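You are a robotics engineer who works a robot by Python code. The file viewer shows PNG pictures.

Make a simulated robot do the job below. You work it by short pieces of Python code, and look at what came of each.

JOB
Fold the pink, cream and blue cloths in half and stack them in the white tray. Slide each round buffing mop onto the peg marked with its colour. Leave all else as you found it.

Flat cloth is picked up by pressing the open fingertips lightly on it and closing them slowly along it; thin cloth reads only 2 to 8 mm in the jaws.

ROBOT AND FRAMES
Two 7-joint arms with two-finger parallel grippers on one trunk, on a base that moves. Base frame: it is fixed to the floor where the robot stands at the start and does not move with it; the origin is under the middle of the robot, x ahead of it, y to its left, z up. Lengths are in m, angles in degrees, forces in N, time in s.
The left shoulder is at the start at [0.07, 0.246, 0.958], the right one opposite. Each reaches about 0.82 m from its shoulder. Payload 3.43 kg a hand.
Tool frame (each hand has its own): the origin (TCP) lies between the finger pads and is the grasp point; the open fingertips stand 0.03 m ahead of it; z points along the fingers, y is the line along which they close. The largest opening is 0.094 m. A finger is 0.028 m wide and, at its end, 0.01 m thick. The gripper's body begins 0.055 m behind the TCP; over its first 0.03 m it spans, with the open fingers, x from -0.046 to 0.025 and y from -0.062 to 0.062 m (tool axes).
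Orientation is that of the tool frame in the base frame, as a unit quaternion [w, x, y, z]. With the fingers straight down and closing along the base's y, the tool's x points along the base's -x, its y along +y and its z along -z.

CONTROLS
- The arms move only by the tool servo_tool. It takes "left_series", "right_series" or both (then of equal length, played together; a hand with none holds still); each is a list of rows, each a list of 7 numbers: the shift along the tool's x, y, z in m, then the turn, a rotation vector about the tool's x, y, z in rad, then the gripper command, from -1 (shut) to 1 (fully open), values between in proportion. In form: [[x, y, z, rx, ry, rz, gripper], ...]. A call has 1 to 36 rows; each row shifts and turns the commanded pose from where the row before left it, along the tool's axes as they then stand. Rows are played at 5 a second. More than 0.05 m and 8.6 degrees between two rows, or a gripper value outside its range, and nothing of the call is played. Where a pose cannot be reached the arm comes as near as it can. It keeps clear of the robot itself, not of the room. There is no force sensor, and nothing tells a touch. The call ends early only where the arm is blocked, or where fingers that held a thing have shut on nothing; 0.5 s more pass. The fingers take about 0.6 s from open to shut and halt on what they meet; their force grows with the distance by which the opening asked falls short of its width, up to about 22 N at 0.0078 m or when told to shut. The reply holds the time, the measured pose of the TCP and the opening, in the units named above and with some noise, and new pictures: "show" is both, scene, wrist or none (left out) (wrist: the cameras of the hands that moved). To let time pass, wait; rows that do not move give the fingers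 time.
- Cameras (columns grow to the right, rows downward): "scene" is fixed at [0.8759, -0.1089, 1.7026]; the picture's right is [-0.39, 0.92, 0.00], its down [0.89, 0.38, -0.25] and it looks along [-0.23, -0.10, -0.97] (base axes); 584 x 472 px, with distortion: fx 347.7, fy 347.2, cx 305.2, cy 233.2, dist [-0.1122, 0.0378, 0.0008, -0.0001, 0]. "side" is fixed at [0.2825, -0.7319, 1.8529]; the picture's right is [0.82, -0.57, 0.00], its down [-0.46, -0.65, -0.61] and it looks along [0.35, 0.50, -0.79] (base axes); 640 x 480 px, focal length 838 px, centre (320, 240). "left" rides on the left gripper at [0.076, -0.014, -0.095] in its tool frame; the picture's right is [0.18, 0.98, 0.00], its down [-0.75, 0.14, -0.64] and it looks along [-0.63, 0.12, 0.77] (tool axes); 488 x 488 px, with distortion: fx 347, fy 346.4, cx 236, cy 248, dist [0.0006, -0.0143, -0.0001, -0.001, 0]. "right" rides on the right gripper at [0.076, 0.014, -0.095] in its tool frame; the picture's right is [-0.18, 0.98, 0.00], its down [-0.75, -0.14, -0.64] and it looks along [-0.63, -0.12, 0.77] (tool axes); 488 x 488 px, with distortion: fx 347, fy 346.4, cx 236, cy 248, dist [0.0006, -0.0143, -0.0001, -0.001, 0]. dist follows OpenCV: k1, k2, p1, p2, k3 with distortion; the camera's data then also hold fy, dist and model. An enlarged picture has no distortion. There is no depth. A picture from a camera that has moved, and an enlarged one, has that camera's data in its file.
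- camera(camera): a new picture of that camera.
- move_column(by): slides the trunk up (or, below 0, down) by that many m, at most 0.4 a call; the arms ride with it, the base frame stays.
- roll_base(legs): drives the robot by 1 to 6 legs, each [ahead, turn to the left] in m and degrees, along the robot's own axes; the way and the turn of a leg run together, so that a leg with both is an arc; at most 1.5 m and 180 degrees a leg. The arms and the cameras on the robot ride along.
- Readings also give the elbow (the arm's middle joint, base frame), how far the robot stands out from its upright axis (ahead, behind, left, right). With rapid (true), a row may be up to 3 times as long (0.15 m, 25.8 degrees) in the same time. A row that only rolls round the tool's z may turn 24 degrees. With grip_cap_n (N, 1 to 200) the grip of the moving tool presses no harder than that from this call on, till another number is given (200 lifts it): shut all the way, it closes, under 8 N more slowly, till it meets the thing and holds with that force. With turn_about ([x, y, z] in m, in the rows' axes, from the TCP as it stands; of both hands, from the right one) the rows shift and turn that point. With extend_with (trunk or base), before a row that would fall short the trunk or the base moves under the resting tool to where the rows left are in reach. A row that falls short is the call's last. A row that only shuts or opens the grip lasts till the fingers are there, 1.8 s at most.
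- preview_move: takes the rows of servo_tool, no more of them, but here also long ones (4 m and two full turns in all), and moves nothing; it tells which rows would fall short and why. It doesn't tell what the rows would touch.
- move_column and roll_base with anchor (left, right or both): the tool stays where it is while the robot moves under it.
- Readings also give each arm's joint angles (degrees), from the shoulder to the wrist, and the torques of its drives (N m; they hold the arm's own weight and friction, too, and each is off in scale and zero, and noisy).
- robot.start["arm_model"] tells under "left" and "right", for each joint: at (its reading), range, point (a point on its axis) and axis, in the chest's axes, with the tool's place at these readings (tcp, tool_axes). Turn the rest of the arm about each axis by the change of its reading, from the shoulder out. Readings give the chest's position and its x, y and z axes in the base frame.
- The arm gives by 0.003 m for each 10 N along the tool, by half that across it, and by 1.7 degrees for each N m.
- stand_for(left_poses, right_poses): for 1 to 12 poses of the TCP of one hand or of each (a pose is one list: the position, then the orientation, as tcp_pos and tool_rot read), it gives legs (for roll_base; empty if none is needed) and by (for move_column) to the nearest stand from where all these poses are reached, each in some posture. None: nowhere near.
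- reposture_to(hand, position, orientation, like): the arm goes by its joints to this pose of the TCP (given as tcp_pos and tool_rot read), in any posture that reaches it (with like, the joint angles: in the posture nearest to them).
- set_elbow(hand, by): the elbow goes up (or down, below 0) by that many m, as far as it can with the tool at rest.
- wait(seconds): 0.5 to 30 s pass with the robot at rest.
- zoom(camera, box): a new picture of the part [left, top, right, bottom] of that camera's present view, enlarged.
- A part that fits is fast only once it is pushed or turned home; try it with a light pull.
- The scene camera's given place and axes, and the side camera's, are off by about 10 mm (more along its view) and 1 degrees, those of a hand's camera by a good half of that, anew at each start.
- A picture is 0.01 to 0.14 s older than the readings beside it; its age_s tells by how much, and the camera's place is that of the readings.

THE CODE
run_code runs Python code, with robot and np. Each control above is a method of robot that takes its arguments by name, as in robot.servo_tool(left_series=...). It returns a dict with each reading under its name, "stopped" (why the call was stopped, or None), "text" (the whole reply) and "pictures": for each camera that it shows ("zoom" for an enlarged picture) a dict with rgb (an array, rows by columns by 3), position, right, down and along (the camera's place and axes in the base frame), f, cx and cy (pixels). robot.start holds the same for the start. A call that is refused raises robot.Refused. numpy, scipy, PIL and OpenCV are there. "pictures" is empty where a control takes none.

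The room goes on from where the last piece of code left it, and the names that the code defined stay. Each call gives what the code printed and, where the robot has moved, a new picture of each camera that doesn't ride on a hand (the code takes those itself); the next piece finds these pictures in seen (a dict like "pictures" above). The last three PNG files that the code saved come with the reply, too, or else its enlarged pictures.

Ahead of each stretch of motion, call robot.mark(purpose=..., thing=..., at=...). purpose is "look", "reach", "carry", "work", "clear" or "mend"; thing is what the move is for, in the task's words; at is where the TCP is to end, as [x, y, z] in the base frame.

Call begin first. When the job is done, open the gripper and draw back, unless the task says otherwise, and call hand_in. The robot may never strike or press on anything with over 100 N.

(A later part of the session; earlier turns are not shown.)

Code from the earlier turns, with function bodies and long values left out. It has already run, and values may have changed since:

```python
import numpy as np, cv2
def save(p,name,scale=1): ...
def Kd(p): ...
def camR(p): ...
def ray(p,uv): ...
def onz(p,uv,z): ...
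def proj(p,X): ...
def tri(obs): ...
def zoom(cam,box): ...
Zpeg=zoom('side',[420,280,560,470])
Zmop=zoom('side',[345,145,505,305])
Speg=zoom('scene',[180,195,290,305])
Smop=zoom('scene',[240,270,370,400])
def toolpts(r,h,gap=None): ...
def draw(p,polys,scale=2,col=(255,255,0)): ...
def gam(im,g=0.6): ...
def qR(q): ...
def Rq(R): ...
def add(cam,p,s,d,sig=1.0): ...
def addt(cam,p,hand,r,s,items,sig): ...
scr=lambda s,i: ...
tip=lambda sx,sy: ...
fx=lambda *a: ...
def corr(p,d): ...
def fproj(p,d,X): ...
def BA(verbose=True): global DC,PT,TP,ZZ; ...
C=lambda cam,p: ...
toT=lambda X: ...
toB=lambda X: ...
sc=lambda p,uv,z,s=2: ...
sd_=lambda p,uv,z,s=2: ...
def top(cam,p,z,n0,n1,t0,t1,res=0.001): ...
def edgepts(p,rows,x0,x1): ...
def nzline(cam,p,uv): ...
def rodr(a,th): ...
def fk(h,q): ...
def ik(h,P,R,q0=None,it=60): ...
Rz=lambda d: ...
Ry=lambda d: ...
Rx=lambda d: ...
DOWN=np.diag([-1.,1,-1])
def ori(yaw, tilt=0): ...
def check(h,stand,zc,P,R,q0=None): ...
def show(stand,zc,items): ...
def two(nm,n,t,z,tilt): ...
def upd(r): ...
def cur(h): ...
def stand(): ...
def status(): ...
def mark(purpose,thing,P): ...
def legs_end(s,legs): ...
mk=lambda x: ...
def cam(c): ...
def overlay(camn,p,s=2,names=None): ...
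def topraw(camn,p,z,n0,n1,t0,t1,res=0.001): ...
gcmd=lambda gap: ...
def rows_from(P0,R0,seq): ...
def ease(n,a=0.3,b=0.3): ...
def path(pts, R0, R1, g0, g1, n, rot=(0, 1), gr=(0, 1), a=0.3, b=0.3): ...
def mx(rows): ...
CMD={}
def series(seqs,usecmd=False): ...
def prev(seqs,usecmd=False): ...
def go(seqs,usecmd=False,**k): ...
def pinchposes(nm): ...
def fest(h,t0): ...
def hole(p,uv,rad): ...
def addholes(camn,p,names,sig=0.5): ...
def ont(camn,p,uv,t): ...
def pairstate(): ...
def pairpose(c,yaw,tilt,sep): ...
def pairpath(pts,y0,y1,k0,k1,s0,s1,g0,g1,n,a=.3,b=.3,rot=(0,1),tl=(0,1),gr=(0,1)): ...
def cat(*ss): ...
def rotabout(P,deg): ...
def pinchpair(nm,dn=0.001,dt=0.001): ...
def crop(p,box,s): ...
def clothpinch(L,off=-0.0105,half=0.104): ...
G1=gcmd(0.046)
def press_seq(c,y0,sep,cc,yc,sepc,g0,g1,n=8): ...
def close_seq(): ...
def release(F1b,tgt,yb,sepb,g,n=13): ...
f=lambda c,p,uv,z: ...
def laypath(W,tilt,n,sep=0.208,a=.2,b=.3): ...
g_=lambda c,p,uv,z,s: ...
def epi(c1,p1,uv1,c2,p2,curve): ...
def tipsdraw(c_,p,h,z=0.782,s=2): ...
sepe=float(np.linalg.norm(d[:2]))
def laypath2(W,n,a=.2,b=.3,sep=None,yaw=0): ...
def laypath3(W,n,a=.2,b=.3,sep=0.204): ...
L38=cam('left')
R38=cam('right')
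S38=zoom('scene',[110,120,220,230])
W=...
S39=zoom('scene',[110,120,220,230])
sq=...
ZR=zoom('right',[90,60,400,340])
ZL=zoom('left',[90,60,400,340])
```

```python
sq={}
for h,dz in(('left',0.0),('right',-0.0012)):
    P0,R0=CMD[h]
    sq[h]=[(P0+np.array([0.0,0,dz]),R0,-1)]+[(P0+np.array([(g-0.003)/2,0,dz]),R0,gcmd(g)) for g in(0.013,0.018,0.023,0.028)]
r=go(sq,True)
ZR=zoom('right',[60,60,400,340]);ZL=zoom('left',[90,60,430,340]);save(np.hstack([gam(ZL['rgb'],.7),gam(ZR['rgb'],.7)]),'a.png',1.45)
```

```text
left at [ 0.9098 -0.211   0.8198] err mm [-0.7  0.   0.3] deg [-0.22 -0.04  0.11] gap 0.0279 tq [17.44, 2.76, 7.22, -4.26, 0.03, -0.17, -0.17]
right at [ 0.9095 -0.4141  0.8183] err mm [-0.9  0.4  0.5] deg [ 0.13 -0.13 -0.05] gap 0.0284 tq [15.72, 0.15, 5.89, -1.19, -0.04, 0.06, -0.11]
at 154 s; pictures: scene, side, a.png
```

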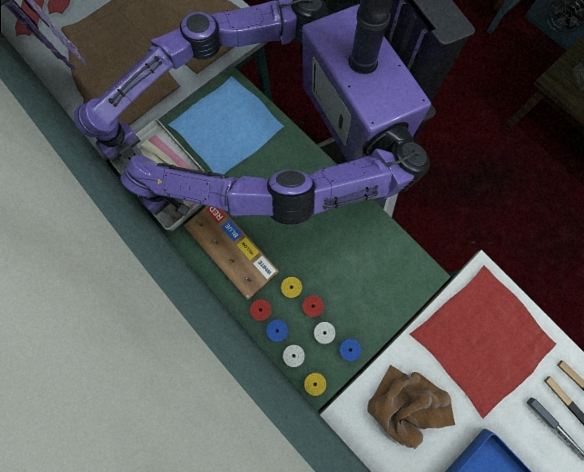

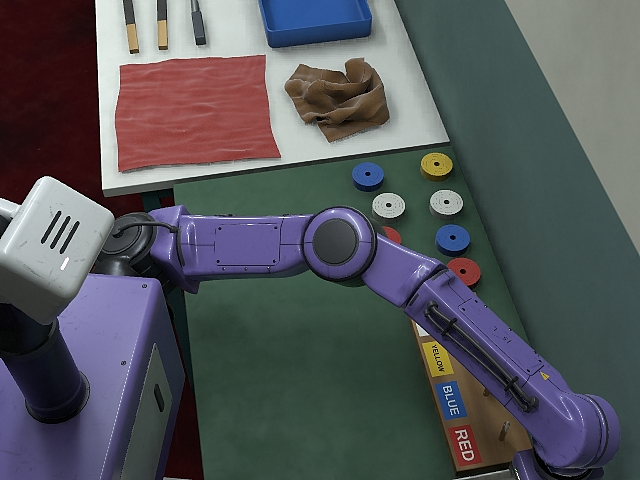

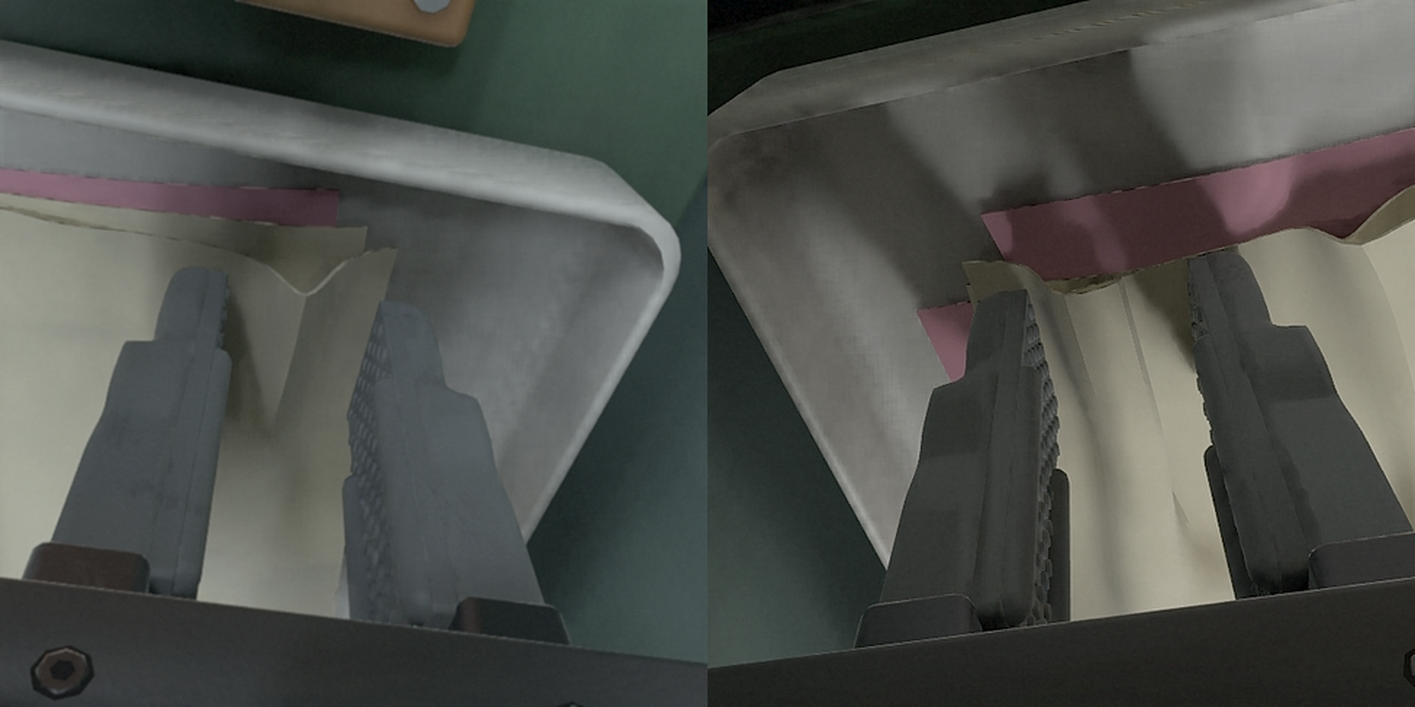

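```python
cb,yb,sepb=clothpinch('B',0.0075);print(cb,yb)
o=pairpose(cb+[0,0,0.815],yb,0,sepb)
sq={h:path([CMD[h][0],CMD[h][0]+[-0.003,0,0.085],o[h][0]+[0.03,0,0.09],o[h][0]],CMD[h][1],o[h][1],gcmd(0.028),G1,14,a=.3,b=.4,gr=(.2,.6)) for h in o}
mark('reach','blue cloth',o['left'][0]-[0,0,0.033])
r=go(sq,True)
S40=zoom('scene',[110,120,220,230]);save(gam(top('scene',S40,0.792,0.775,0.974,-0.48,-0.155,0.0003),.7),'a.png');save(gam(S40['rgb'],.7),'b.png',1.6)
L40=cam('left');R40=cam('right');save(np.hstack([tipsdraw('left',L40,'left'),tipsdraw('right',R40,'right')]),'c.png',0.7)
```

```text
[ 0.6492 -0.3204  0.    ] 0.17174016427841468
left at [ 0.6479 -0.2169  0.8453] err mm [-0.9 -0.5  0.3] deg [-0.22 -0.13  0.03] gap 0.0461 tq [11.44, 4.1, 8.39, -4.57, 0.03, -0.17, -0.09]
right at [ 0.6492 -0.4244  0.8451] err mm [-0.3  0.   0.1] deg [ 0.   -0.   -0.06] gap 0.0465 tq [8.34, -0.77, 8.1, -1.25, -0.06, 0.02, -0.05]
at 157 s; pictures: scene, side, a.png, b.png, c.png
```

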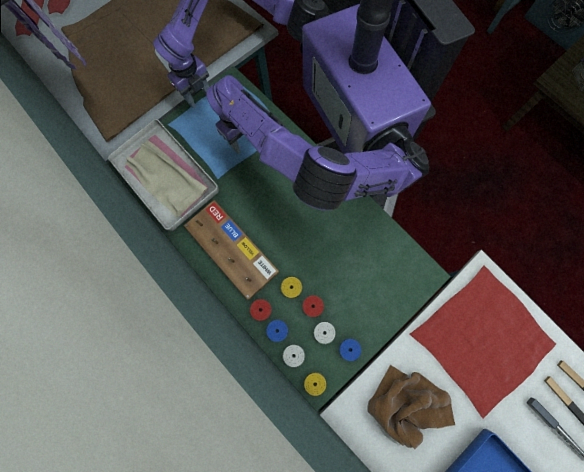

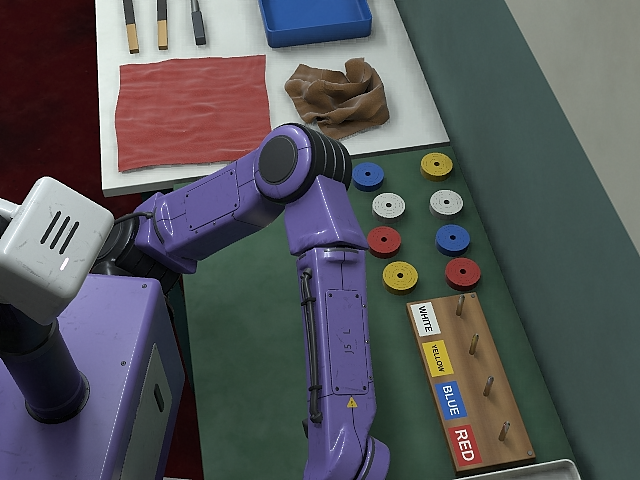

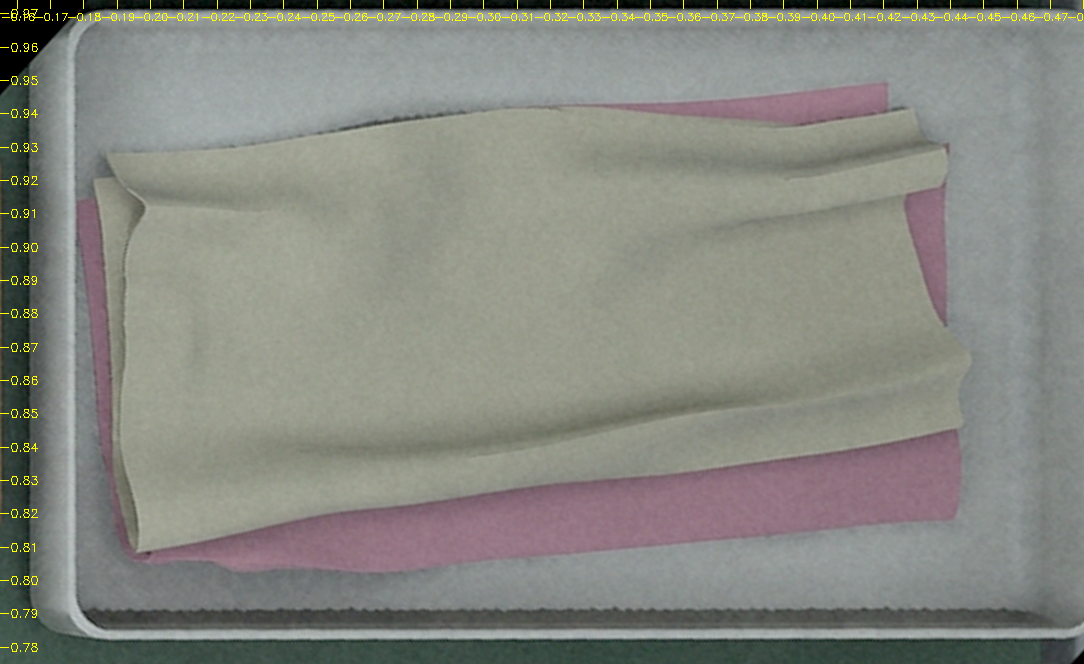

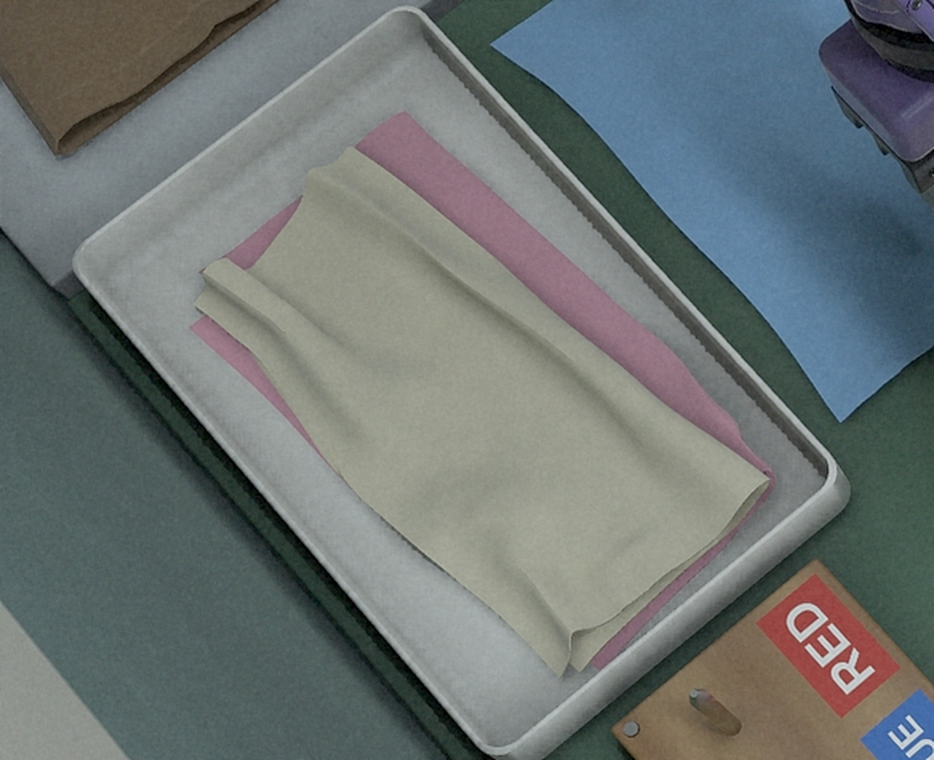

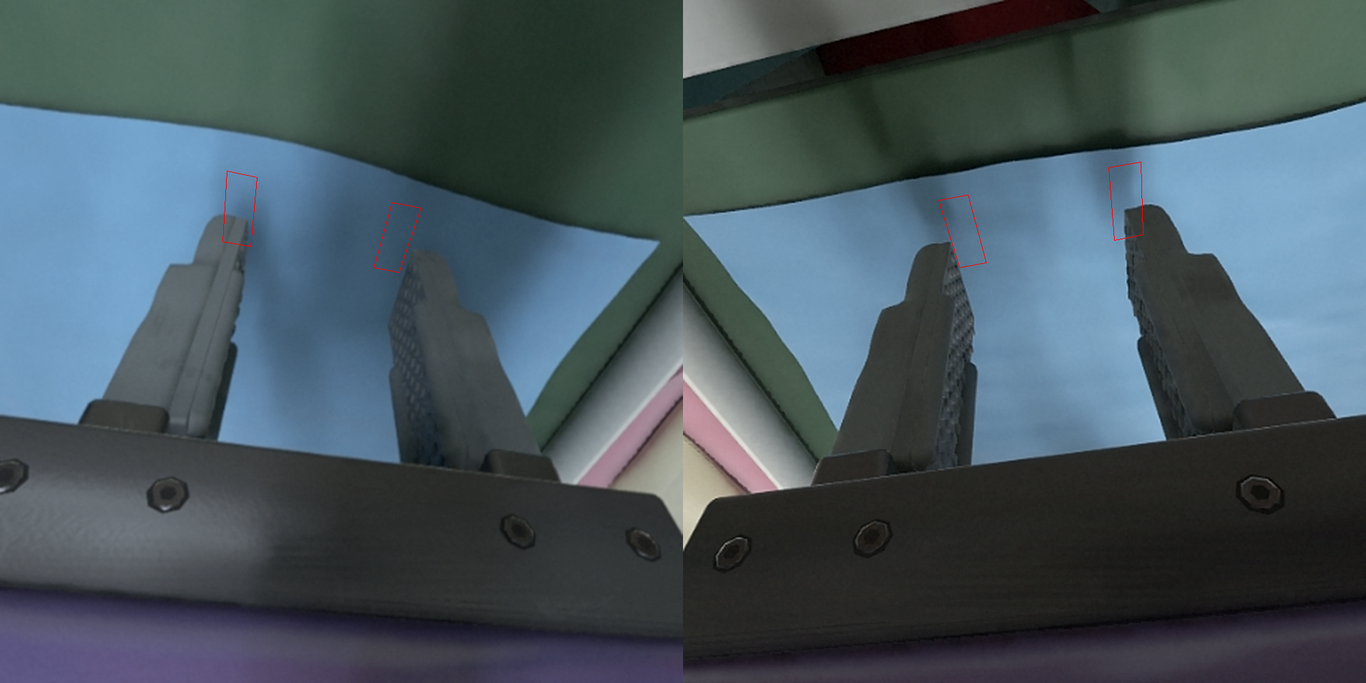

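```python
sq=press_seq(cb+[0,0,0.815],yb,sepb,cb+[0.0005,0,0],yb,sepb,G1,G1,6)
r=go(sq,True)
mark('work','blue cloth',CMD['left'][0]+[0,0,0.0025])
gs=[gcmd(x) for x in (0.041,0.036,0.031,0.026,0.02,0.014,0.007,0)]
sq={h:[(CMD[h][0],CMD[h][1],g) for g in gs] for h in('left','right')}
r=go(sq,True)
L41=cam('left');R41=cam('right');save(np.hstack([L41['rgb'],R41['rgb']]),'a.png',1.4)
S41=zoom('scene',[155,60,300,195]);save(gam(top('scene',S41,0.783,0.49,0.80,-0.47,-0.17,0.0004),.8),'b.png')
for k in('cBNL','cBFL','cBNR','cBFR'): print(k,toT(PT[k]))
```

```text
left at [ 0.6486 -0.2166  0.8118] err mm [-0.8 -0.2  2.5] deg [-0.22 -0.13  0.03] gap 0.0461 tq [10.26, 3.32, 7.64, -3.63, 0.24, -0.12, -0.13]
right at [ 0.6487 -0.4239  0.8111] err mm [-1.3  0.5  2.4] deg [-0.16 -0.03  0.03] gap 0.0448 tq [7.55, -0.98, 6.46, -0.13, -0.05, 0.12, -0.01]
left at [ 0.6478 -0.2165  0.8119] err mm [-1.6 -0.2  2.6] deg [-0.25  0.03  0.03] gap 0.0085 tq [10.81, 3.74, 6.38, -4.04, -0.13, -0.34, -0.14]
right at [ 0.6491 -0.4234  0.8114] err mm [-0.9  0.9  2.7] deg [-0.06 -0.1   0.19] gap 0.0083 tq [7.4, -0.67, 6.52, -0.84, -0.18, -0.12, -0.03]
cBNL [ 0.5167 -0.1991  0.7832]
cBFL [ 0.7679 -0.199   0.7832]
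cBNR [ 0.5161 -0.4478  0.7832]
cBFR [ 0.77   -0.4477  0.7832]
at 166 s; pictures: scene, side, a.png, b.png
```

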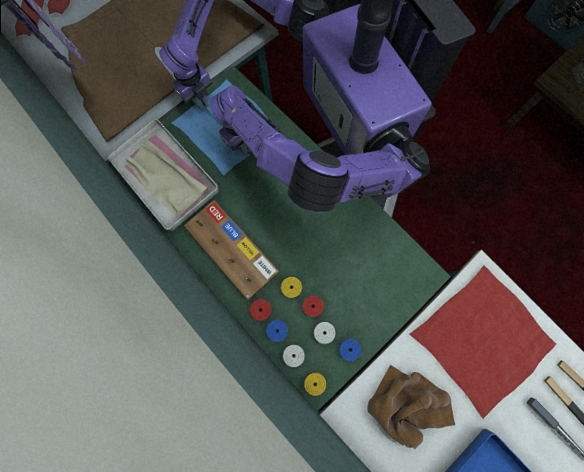

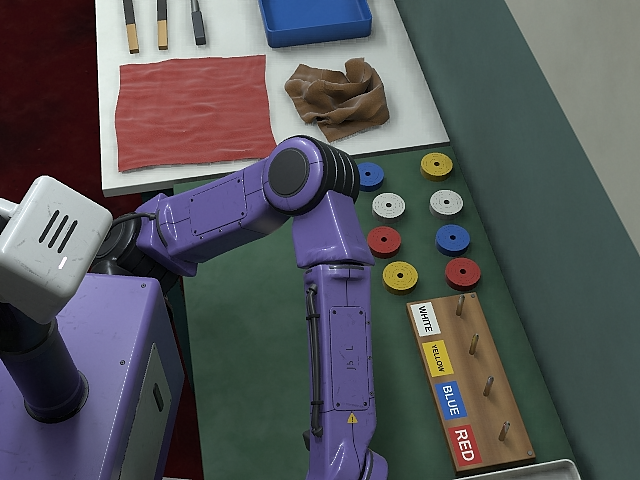

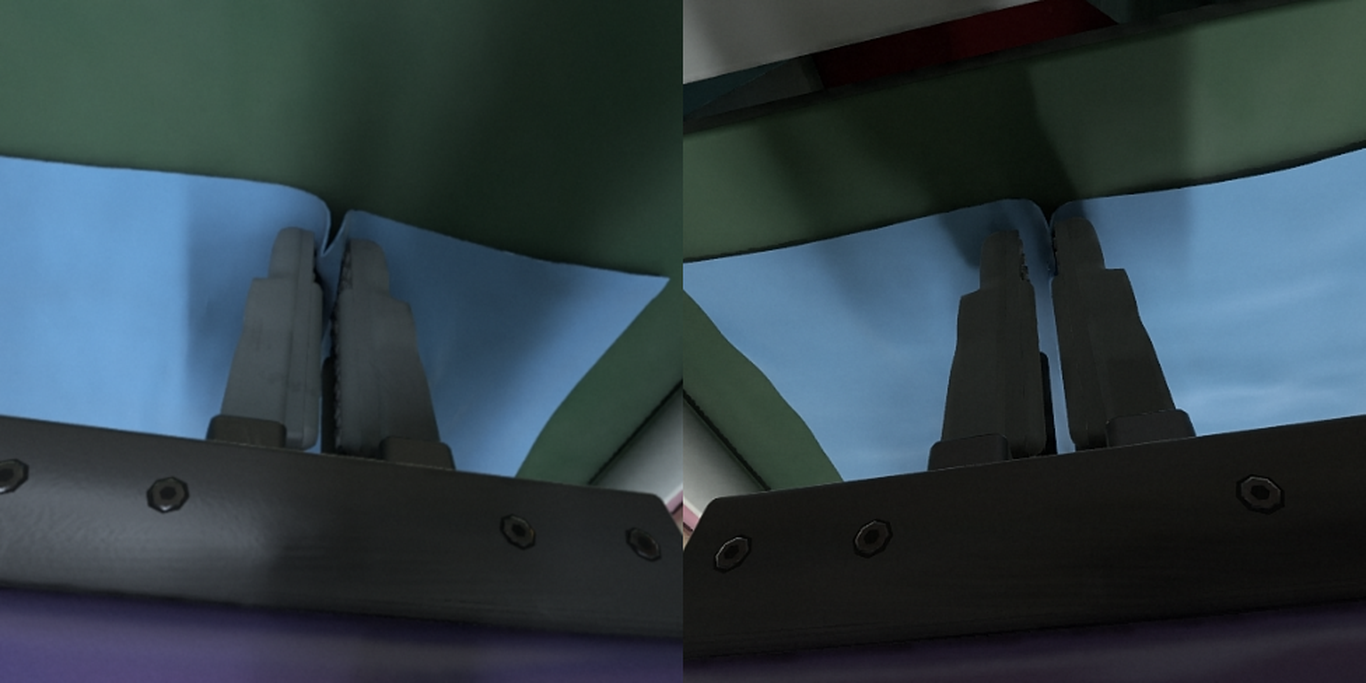

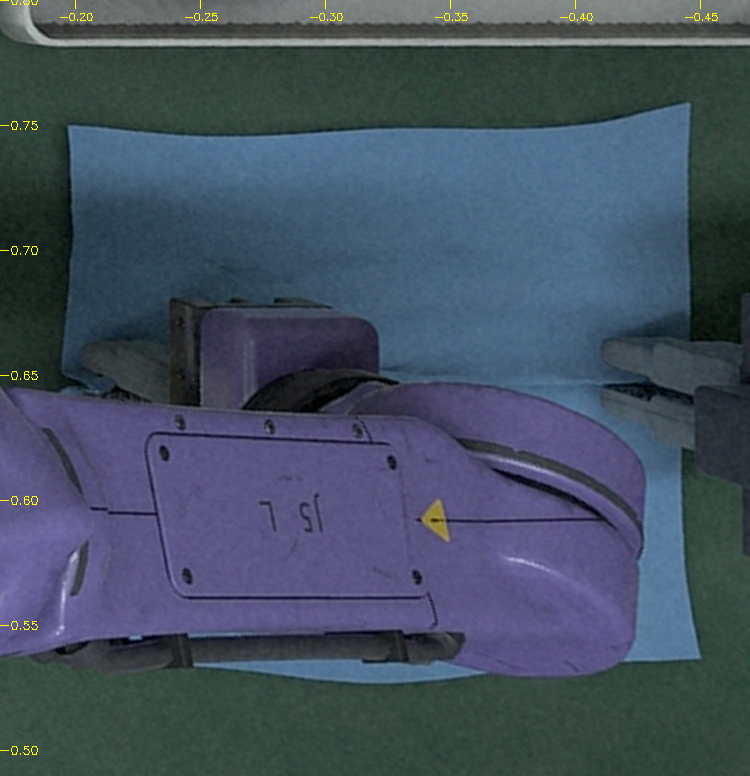

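```python
TC=-0.315
c=(CMD['left'][0]+CMD['right'][0])/2-[0,0,0.03]
c1=c+[0,0,0.0032];c2=c+[0,0,0.0036]
s0=cat(pairpath([c,c1],yb,yb,0,0,sepb,sepb,-1,-1,1),pairpath([c1,c2],yb,yb,0,0,sepb,sepb,-1,-1,1))
c3=np.array([0.66,c[1],0.93])
s1=pairpath([c2,(c[0],c[1],0.88),c3],yb,0,0,0,sepb,sepb,-1,-1,10,a=.35,b=0)
mark('work','blue cloth',c3+[0,0.104,0.03])
F0=np.array([0.946,TC,0.918])
s2=pairpath([c3,(0.675,c[1],0.975),(0.84,TC,0.97),(0.935,TC,0.96),F0],0,0,0,24,sepb,sepb,-1,-1,19,a=0,b=.5,tl=(.1,.9))
sq=cat(s0,s1,s2)
for i in range(0,31,3): print(sq['left'][i][0])
r=go(sq,True)
L42=cam('left');R42=cam('right');save(np.hstack([gam(L42['rgb'],.8),gam(R42['rgb'],.8)]),'a.png',1.45);S42=zoom('scene',[85,105,225,245]);save(gam(S42['rgb'],.7),'b.png',1.6)
```

```text
[ 0.6494 -0.2164  0.8122]
[ 0.6494 -0.2164  0.8228]
[ 0.6506 -0.2164  0.8713]
[ 0.6545 -0.2164  0.9247]
[ 0.6746 -0.2161  0.9754]
[ 0.7345 -0.2145  0.9912]
[ 0.7963 -0.213   0.993 ]
[ 0.858  -0.2118  0.9865]
[ 0.9052 -0.2112  0.9727]
[ 0.9295 -0.211   0.9547]
[ 0.9338 -0.211   0.9454]
left at [ 0.9335 -0.211   0.9457] err mm [-0.3 -0.   0.3] deg [ 0.17 -0.01  0.11] gap 0.0022 tq [16.03, 3.46, 7.22, -5.35, -0.2, -0.34, -0.15]
right at [ 0.9337 -0.4182  0.9451] err mm [-0.1  0.8 -0.3] deg [0.08 0.05 0.09] gap 0.0027 tq [15.59, 1.1, 6.83, -0.08, -0.27, 0.1, 0.03]
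at 173 s; pictures: scene, side, a.png, b.png
```

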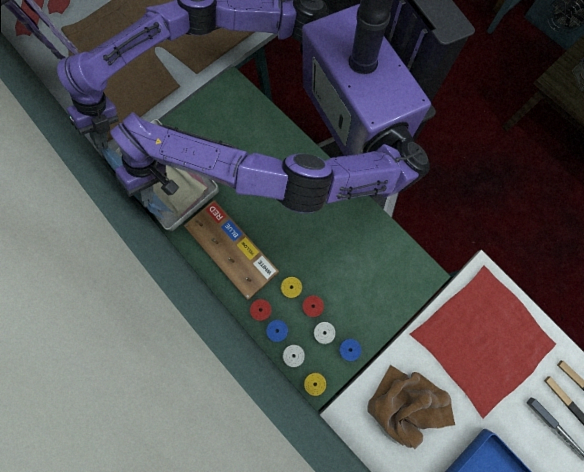

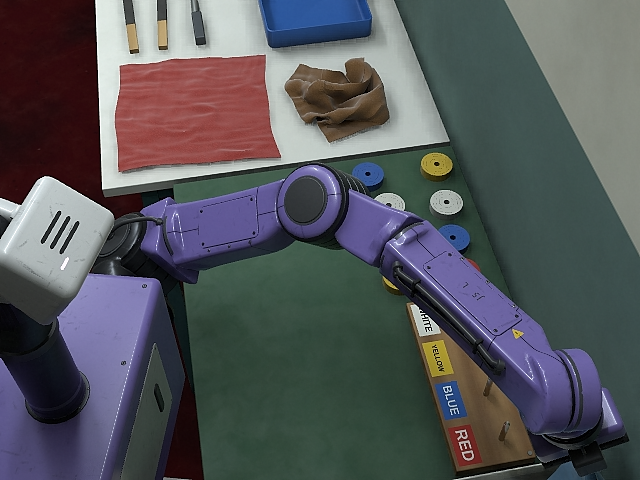

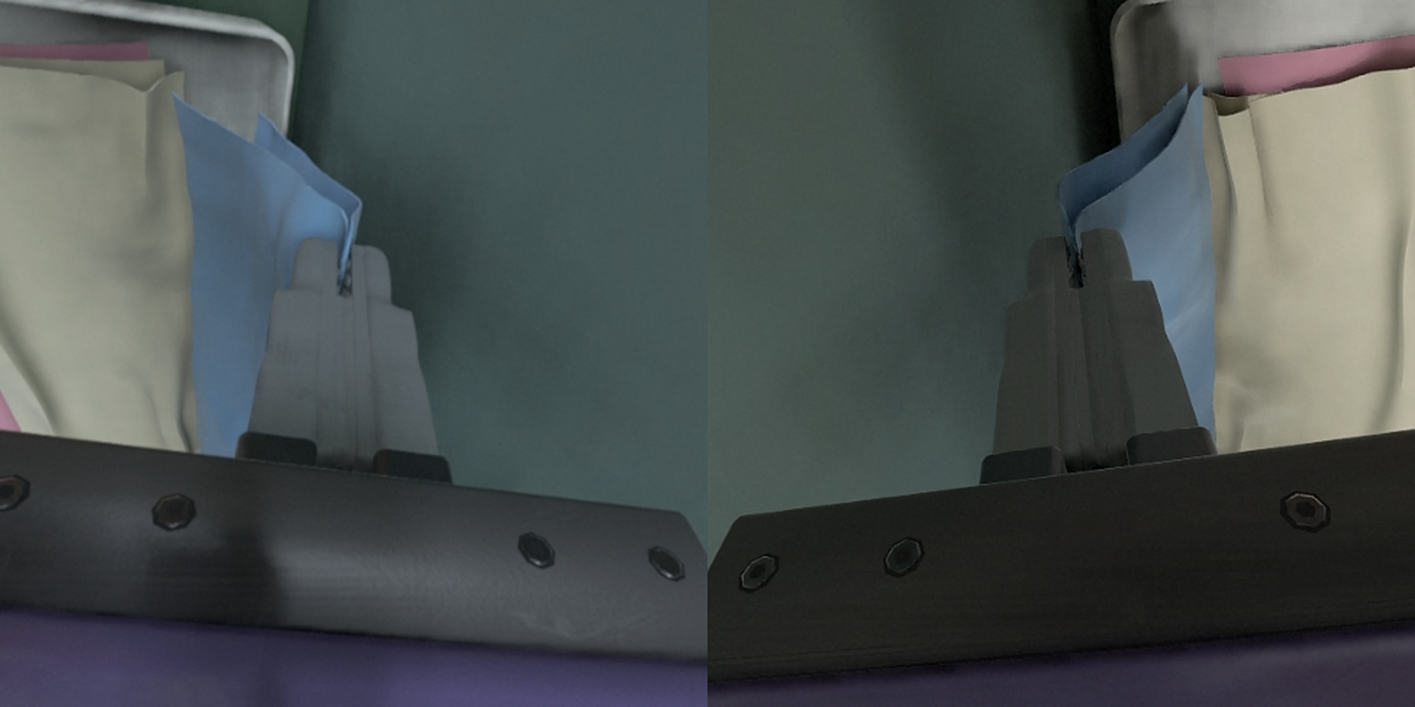

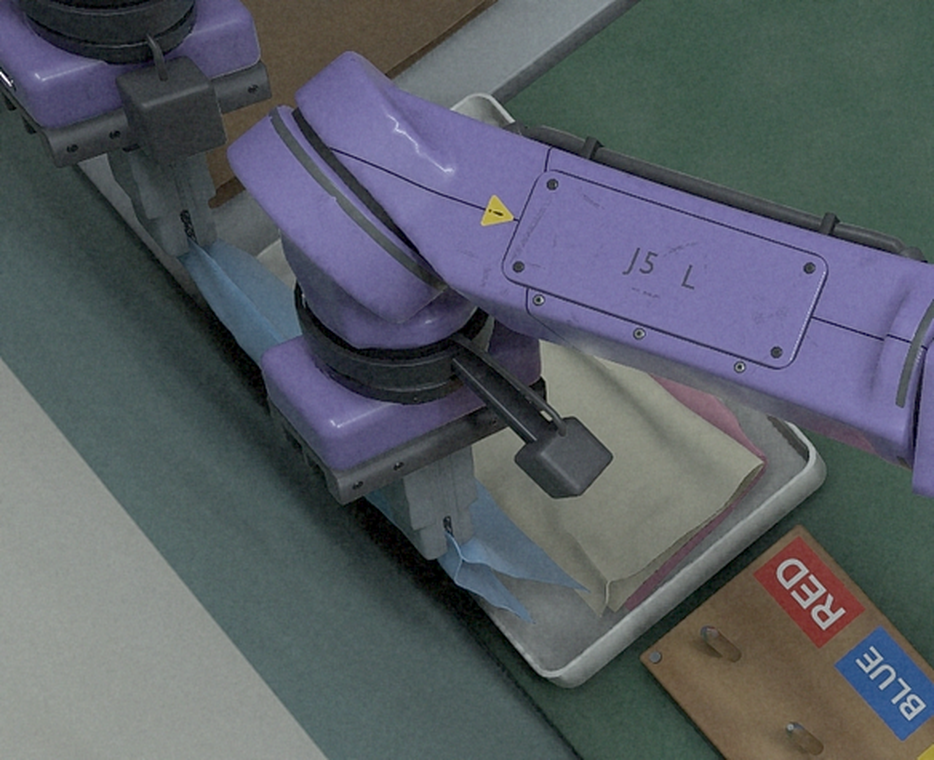

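```python
for u,v in(((174,94),(588,591)),((261,113),(531,623))):
    X,e=tri([(C('left',L42),np.array(u)/1.45),(C('scene',S42),np.array(v)/1.6)]);print(toT(X),e,[sc(S42,v,z,1.6) for z in(0.795,0.81)])
for u in((1202,84),(1188,83)): print([g_('right',R42,(u[0]-707,u[1]),z,1.45) for z in(0.795,0.81)])
ZL=zoom('left',[80,30,260,200]);ZR=zoom('right',[220,30,400,200]);save(np.hstack([gam(ZL['rgb'],.7),gam(ZR['rgb'],.7)]),'a.png',1.45)
```

```text
[ 0.9213 -0.1905  0.8157] [0.00038609436655390823, 0.0003860943665536741] [array([ 0.9235, -0.201 ,  0.795 ]), array([ 0.9222, -0.1935,  0.81  ])]
[ 0.9527 -0.1925  0.8241] [0.0003478902957775188, 0.00034789029577757545] [array([ 0.9567, -0.2075,  0.795 ]), array([ 0.9548, -0.1999,  0.81  ])]
[array([ 0.9373, -0.4347,  0.795 ]), array([ 0.9345, -0.4384,  0.81  ])]
[array([ 0.943 , -0.4356,  0.795 ]), array([ 0.9398, -0.4392,  0.81  ])]
at 173 s; pictures: a.png
```

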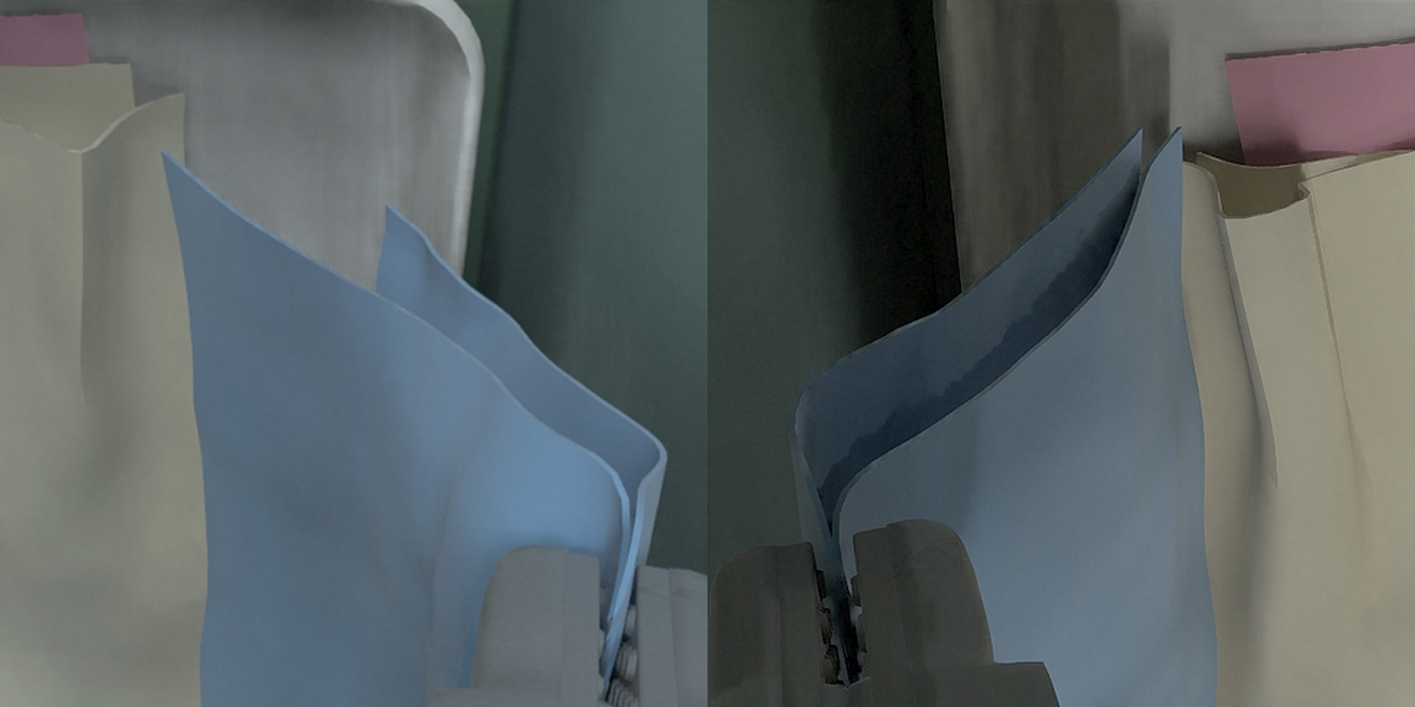

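```python
mark('carry','blue cloth',(0.806,-0.211,0.828))
s1=laypath3([(0.946,0.918,24,0,0),(0.957,0.916,31,0,0),(0.961,0.908,34,0,0),(0.958,0.900,34,0,0)],5,a=.4,b=.3,sep=sepb)
s2=laypath3([(0.958,0.900,34,0,0),(0.93,0.894,34,0,0),(0.895,0.879,36,0,0),(0.86,0.849,41,0,0),(0.838,0.820,46,0,0),(0.829,0.809,48,0,0)],13,a=.2,b=.3,sep=sepb)
sq=cat(s1,s2);prev(sq,True)
r=go(sq,True)
ZR=zoom('right',[60,40,380,360]);ZL=zoom('left',[120,40,440,360]);save(np.hstack([gam(ZL['rgb'],.7),gam(ZR['rgb'],.7)]),'a.png',1.45);S43=zoom('scene',[110,120,220,230]);save(gam(S43['rgb'],.7),'b.png',1.6)
```

```text
{'left_series': (np.float64(0.0179), np.float64(4.1), 18), 'right_series': (np.float64(0.0179), np.float64(4.1), 18)}
every row is in reach
left at [ 0.8056 -0.2117  0.8291] err mm [-1.1 -0.7  0. ] deg [-0.04  0.02  0.04] gap 0.0022 tq [12.86, 5.07, 5.08, -4.61, -0.31, -0.55, -0.1]
right at [ 0.806  -0.4184  0.8291] err mm [-0.7  0.2  0. ] deg [ 0.23  0.15 -0.02] gap 0.0027 tq [9.49, 1.0, 9.06, 0.37, -0.56, 0.14, -0.07]
at 177 s; pictures: scene, side, a.png, b.png
```

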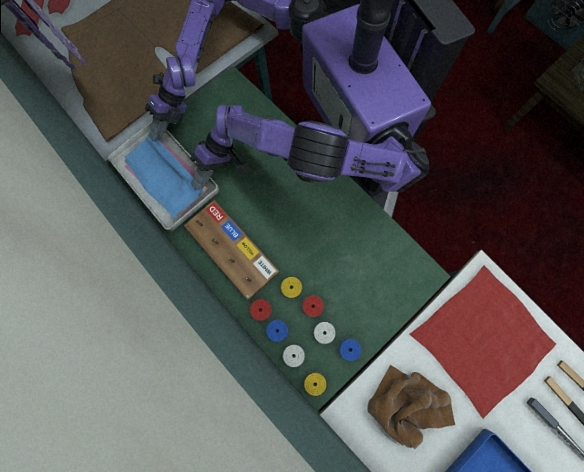

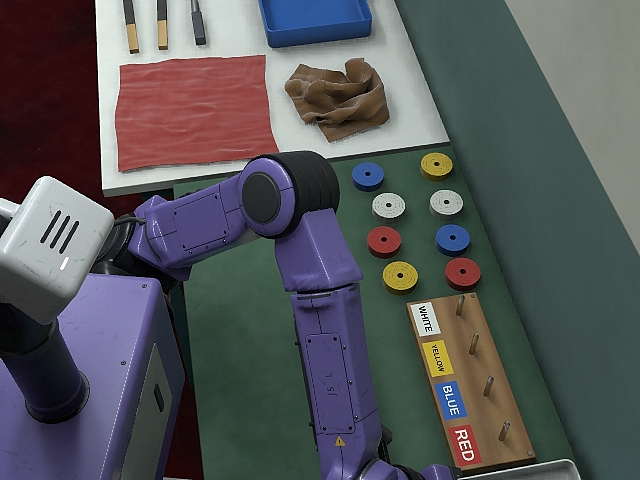

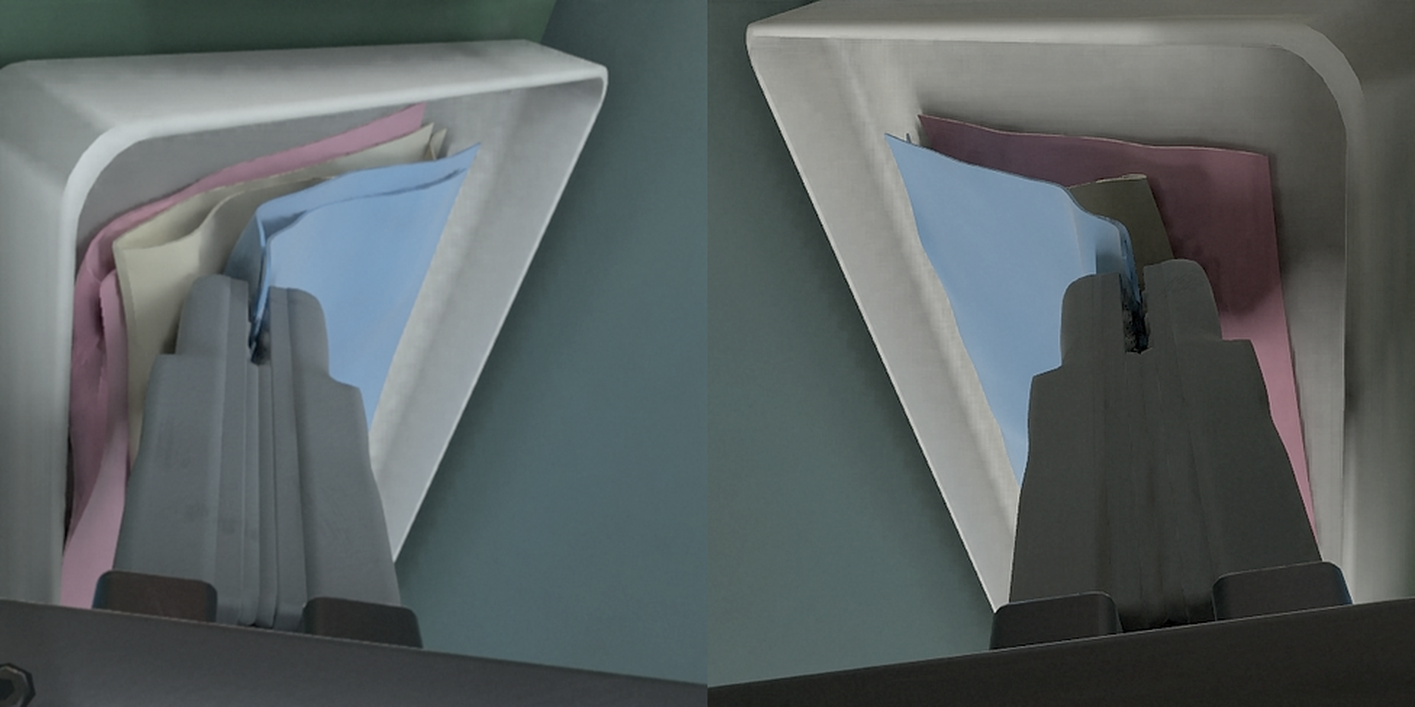

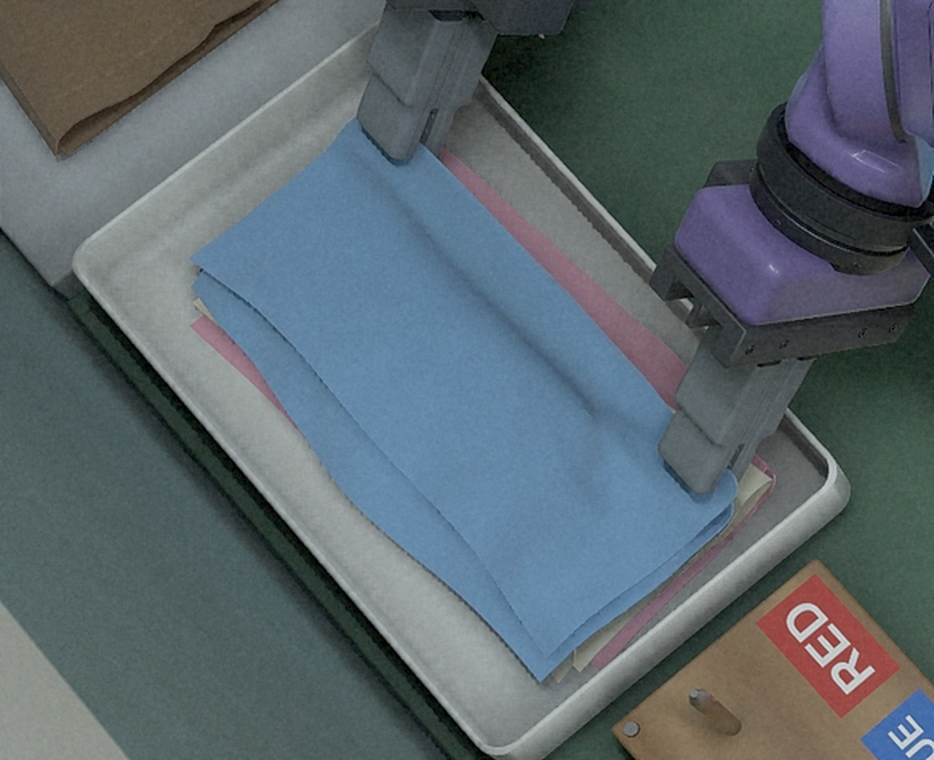

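```python
print('blue corners',sc(S43,(191,259),0.80,1.6),sc(S43,(192,284),0.797,1.6),sc(S43,(548,655),0.797,1.6),sc(S43,(541,682),0.794,1.6))
zm=ZZ['m']
print('mop dia',np.linalg.norm(sc(Smop,(568,257),zm)-sc(Smop,(718,257),zm)),np.linalg.norm(sc(Smop,(426,617),zm)-sc(Smop,(582,617),zm)),np.linalg.norm(sd_(Zmop,(387,782),zm)-sd_(Zmop,(597,782),zm)))
print('hole',np.linalg.norm(sd_(Zmop,(473,782),zm)-sd_(Zmop,(510.5,782),zm)),'peg',np.linalg.norm(sd_(Zpeg,(693,770),0.82)-sd_(Zpeg,(724,778),0.82)),'tip',np.linalg.norm(sd_(Zpeg,(722,719),0.847)-sd_(Zpeg,(735,719),0.847)))
MOP={k:toT(PT['m'+k]) for k in('y1','r1','w1','b1','r2','b2','w2','y2')};PEG={k:toT(PT['t'+k]) for k in'WYBR'}
print(MOP,PEG,ZZ)
print('board corners',sc(Speg,(966,656),0.798),sc(Speg,(702,895),0.798),'white table',sc(Smop,(900,850),0.80))
def mori(yaw,tilt): return Rz(yaw)@Ry(-tilt)@DOWN
def clear(k,left,yaw,tilt,gap=0.066):
    R=mori(yaw,tilt);F=MOP[k].copy();F[2]=0.785;d=[]
    pts=np.array([F+R@np.array([x,s*y,0]) for s in(-1,1) for x in np.linspace(-.014,.014,9) for y in(gap/2,gap/2+.011)])
    dm=min([np.linalg.norm(pts[:,:2]-MOP[j][:2],axis=1).min()-0.028 for j in left if j!=k]+[0.1])
    db=min(np.hypot(np.maximum(0,pts[:,1]-0.121),np.maximum(0,np.maximum(0.814-pts[:,0],pts[:,0]-0.925))))
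    dt=0.448-pts[:,1].max()
    body=[(x,s*y,-z) for s in(-1,1) for x,y,z in[(-.014,gap/2+.017,.02),(.014,gap/2+.017,.02),(-.018,gap/2+.02,.06),(-.026,.053,.085),(-.046,.022,.085),(-.046,.022,.13),(-.06,0,.2),(-.043,.043,.2),(0,.06,.2)]]
    dw=0.981-max((F+R@np.array(b))[0] for b in body)
    return np.array([dm,db,dt,dw])
order=['y1','r1','w1','b1','r2','b2','w2','y2']
for i,k in enumerate(order):
    print(k,' '.join('%d:%.0f/%.0f'%(y,1000*clear(k,order[i:],y,0).min(),1000*clear(k,order[i:],y,12).min()) for y in(0,-15,-30,-45,-60,-75,-90)))
s_=stand()
for nm,P,y,k in[('y1',MOP['y1'],-70,0),('b1',MOP['b1'],-50,0),('y2',MOP['y2'],-10,12),('r2',MOP['r2'],-70,0),('pR',PEG['R'],-70,0),('pW',PEG['W'],-60,0)]:
    show(s_[:3],s_[3],[(nm,'left',(P[0],P[1],0.815),mori(y,k)),(nm,'left',(P[0],P[1],0.90),mori(y,k))])
status()
```

```text
blue corners [ 0.9292 -0.4409  0.8   ] [ 0.936  -0.4333  0.797 ] [ 0.9251 -0.1955  0.797 ] [ 0.9347 -0.1896  0.794 ]
mop dia 0.054504380605471955 0.05485642418248511 0.05451878565515433
hole 0.00973550013195657 peg 0.008194573830079701 tip 0.0033689027220254585
{'y1': array([0.8193, 0.1715, 0.7963]), 'r1': array([0.8109, 0.2454, 0.7963]), 'w1': array([0.8354, 0.3143, 0.7963]), 'b1': array([0.8164, 0.3892, 0.7963]), 'r2': array([0.9175, 0.1605, 0.7963]), 'b2': array([0.9208, 0.2285, 0.7963]), 'w2': array([0.9315, 0.303 , 0.7963]), 'y2': array([0.9387, 0.3898, 0.7963])} {'W': array([0.8877, 0.0853, 0.8474]), 'Y': array([0.8878, 0.017 , 0.8474]), 'B': array([ 0.8879, -0.0511,  0.8474]), 'R': array([ 0.8878, -0.1191,  0.8474])} {'c': np.float64(0.7832361679426668), 'm': np.float64(0.7963197525905523), 'l': np.float64(0.7979231156613352), 't': np.float64(0.8473796546026027)}
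board corners [0.8165 0.1195 0.798 ] [0.9236 0.1194 0.798 ] white table [0.8819 0.451  0.8   ]
y1 0:2/2 -15:0/1 -30:6/6 -45:16/17 -60:26/27 -75:25/25 -90:26/26
r1 0:-1/-1 -15:1/1 -30:-0/-0 -45:0/0 -60:7/8 -75:18/19 -90:28/28
w1 0:3/3 -15:5/6 -30:13/14 -45:25/25 -60:27/27 -75:23/23 -90:24/24
b1 0:15/15 -15:13/13 -30:14/14 -45:18/18 -60:25/25 -75:34/34 -90:45/45
r2 0:-4/-4 -15:-5/-5 -30:-4/-4 -45:0/0 -60:5/6 -75:6/10 -90:4/4
b2 0:0/2 -15:2/3 -30:1/2 -45:-1/7 -60:1/10 -75:2/7 -90:0/0
w2 0:-10/15 -15:-8/14 -30:-9/14 -45:-11/7 -60:-9/-0 -75:-8/-4 -90:-10/-10
y2 0:-18/14 -15:-16/10 -30:-16/8 -45:-19/-1 -60:-17/-8 -75:-16/-11 -90:-18/-18
y1         left  err 0.000 marg   7.1 [163.   8. -17. 117.  10. -52. -56.] [0.56 0.17 1.22]
y1         left  err 0.000 marg   1.8 [168.  -5. -23. 112.  30. -70. -62.] [0.52 0.12 1.23]
b1         left  err 0.000 marg  27.6 [139.   5. -58. 101.  57. -68. -90.] [0.65 0.14 1.16]
b1         left  err 0.000 marg  21.0 [139.  -2. -68.  96.  65. -86. -85.] [0.64 0.12 1.17]
y2         left  err 0.000 marg  30.6 [139.  20. -44.  79.  45. -61. -38.] [0.66 0.22 1.14]
y2         left  err 0.000 marg  30.3 [140.  12. -54.  74.  59. -78. -35.] [0.65 0.18 1.16]
r2         left  err 0.000 marg  23.1 [147.  40.  13.  92. -25. -76. -20.] [0.63 0.29 1.13]
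r2         left  err 0.000 marg  22.5 [ 147.   50.   30.   87.  -25. -101.   -6.] [0.62 0.32 1.11]
pR         left  err 0.000 marg  38.8 [123.  16.  47.  77. -25. -84.  12.] [0.7  0.14 1.1 ]
pR         left  err 0.000 marg  39.1 [129.  16.  52.  72. -17. -98.  16.] [0.68 0.15 1.12]
pW         left  err 0.000 marg  25.9 [144.  39.  24.  99. -29. -77.   4.] [0.64 0.28 1.13]
pW         left  err 0.000 marg  28.6 [ 141.   49.   43.   94.  -27. -102.   18.] [0.64 0.31 1.11]
t 177.1 stand [  0.3075  -0.0643 -15.8776   0.957 ]
left [ 0.8056 -0.2117  0.8291] z-axis [ 0.743  0.    -0.669] yaw -90.0 gap 0.0022 [136.4, -2.9, 50.8, 105.2, -76.6, -74.9, 51.7] [12.86, 5.07, 5.08, -4.61, -0.31, -0.55, -0.1]
right [ 0.806  -0.4184  0.8291] z-axis [ 0.741  0.002 -0.671] yaw 90.0 gap 0.0027 [88.1, 64.9, 92.1, 118.7, -107.0, -64.0, -23.7] [9.49, 1.0, 9.06, 0.37, -0.56, 0.14, -0.07]
at 177 s; pictures: none, as the robot has not moved
```

```python
def mpose(n,t,zg,yaw,tilt=12):
    R=mori(yaw,tilt);return np.array([n,t,zg])-0.0235*R[:,2],R
ZG=0.7912;GO=gcmd(0.068);GC=gcmd(0.046)
sq={}
for h in('left','right'):
    P0,R0=CMD[h];sq[h]=[(P0-0.002*R0[:,2],R0,gcmd(0.014)),(P0-0.008*R0[:,2],R0,gcmd(0.016)),(P0-0.017*R0[:,2],R0,gcmd(0.016))]
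PH,RH=mpose(MOP['y1'][0],MOP['y1'][1],ZG+0.05,-60)
P1,R0=sq['left'][-1][:2]
sq['left']+=path([P1,P1-0.07*R0[:,2],(0.76,0.0,0.93),PH+[0,0,0.06],PH],R0,RH,gcmd(0.016),GO,19,a=.2,b=.4,rot=(.08,.8),gr=(.15,.6))
P1,R0=sq['right'][-1][:2]
s=path([P1,P1-0.07*R0[:,2],(0.66,-0.42,0.91)],R0,ori(80,20),gcmd(0.016),1,11,a=.3,b=.5,rot=(.2,1),gr=(.35,1))
sq['right']+=s+[s[-1]]*8
prev(sq,True)
mark('clear','blue cloth',PH)
r=go(sq,True);status()
L44=cam('left');save(overlay('left',L44),'a.png')
S44=zoom('scene',[110,120,220,230]);save(gam(top('scene',S44,0.796,0.775,0.974,-0.48,-0.155,0.0003),.7),'b.png');save(gam(S44['rgb'],.7),'c.png',1.6)
```

```text
{'left_series': (np.float64(0.0328), np.float64(5.7), 22), 'right_series': (np.float64(0.023), np.float64(5.6), 22)}
every row is in reach
left at [0.8156 0.1755 0.8649] err mm [-1.3 -0.2  0.7] deg [ 0.16 -0.01 -0.08] gap 0.0685 tq [7.73, -6.72, 11.12, -1.78, 0.06, -0.05, -0.1]
right at [ 0.6592 -0.4198  0.9101] err mm [-0.8  0.2  0.1] deg [-0.04  0.05  0.12] gap 0.0927 tq [7.42, -0.99, 7.24, -2.18, -0.23, 0.04, -0.1]
t 182.2 stand [  0.3075  -0.0641 -15.8776   0.9567]
left [0.8156 0.1755 0.8649] z-axis [ 0.104 -0.178 -0.979] yaw -60.1 gap 0.0685 [150.7, 89.2, 45.3, 118.9, -42.1, -112.3, 23.3] [7.73, -6.72, 11.12, -1.78, 0.06, -0.05, -0.1]
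right [ 0.6592 -0.4198  0.9101] z-axis [ 0.341  0.    -0.94 ] yaw 80.7 gap 0.0927 [106.4, 73.6, 97.6, 127.6, -49.3, -109.5, -5.7] [7.42, -0.99, 7.24, -2.18, -0.23, 0.04, -0.1]
at 182 s; pictures: scene, side, a.png, b.png, c.png
```

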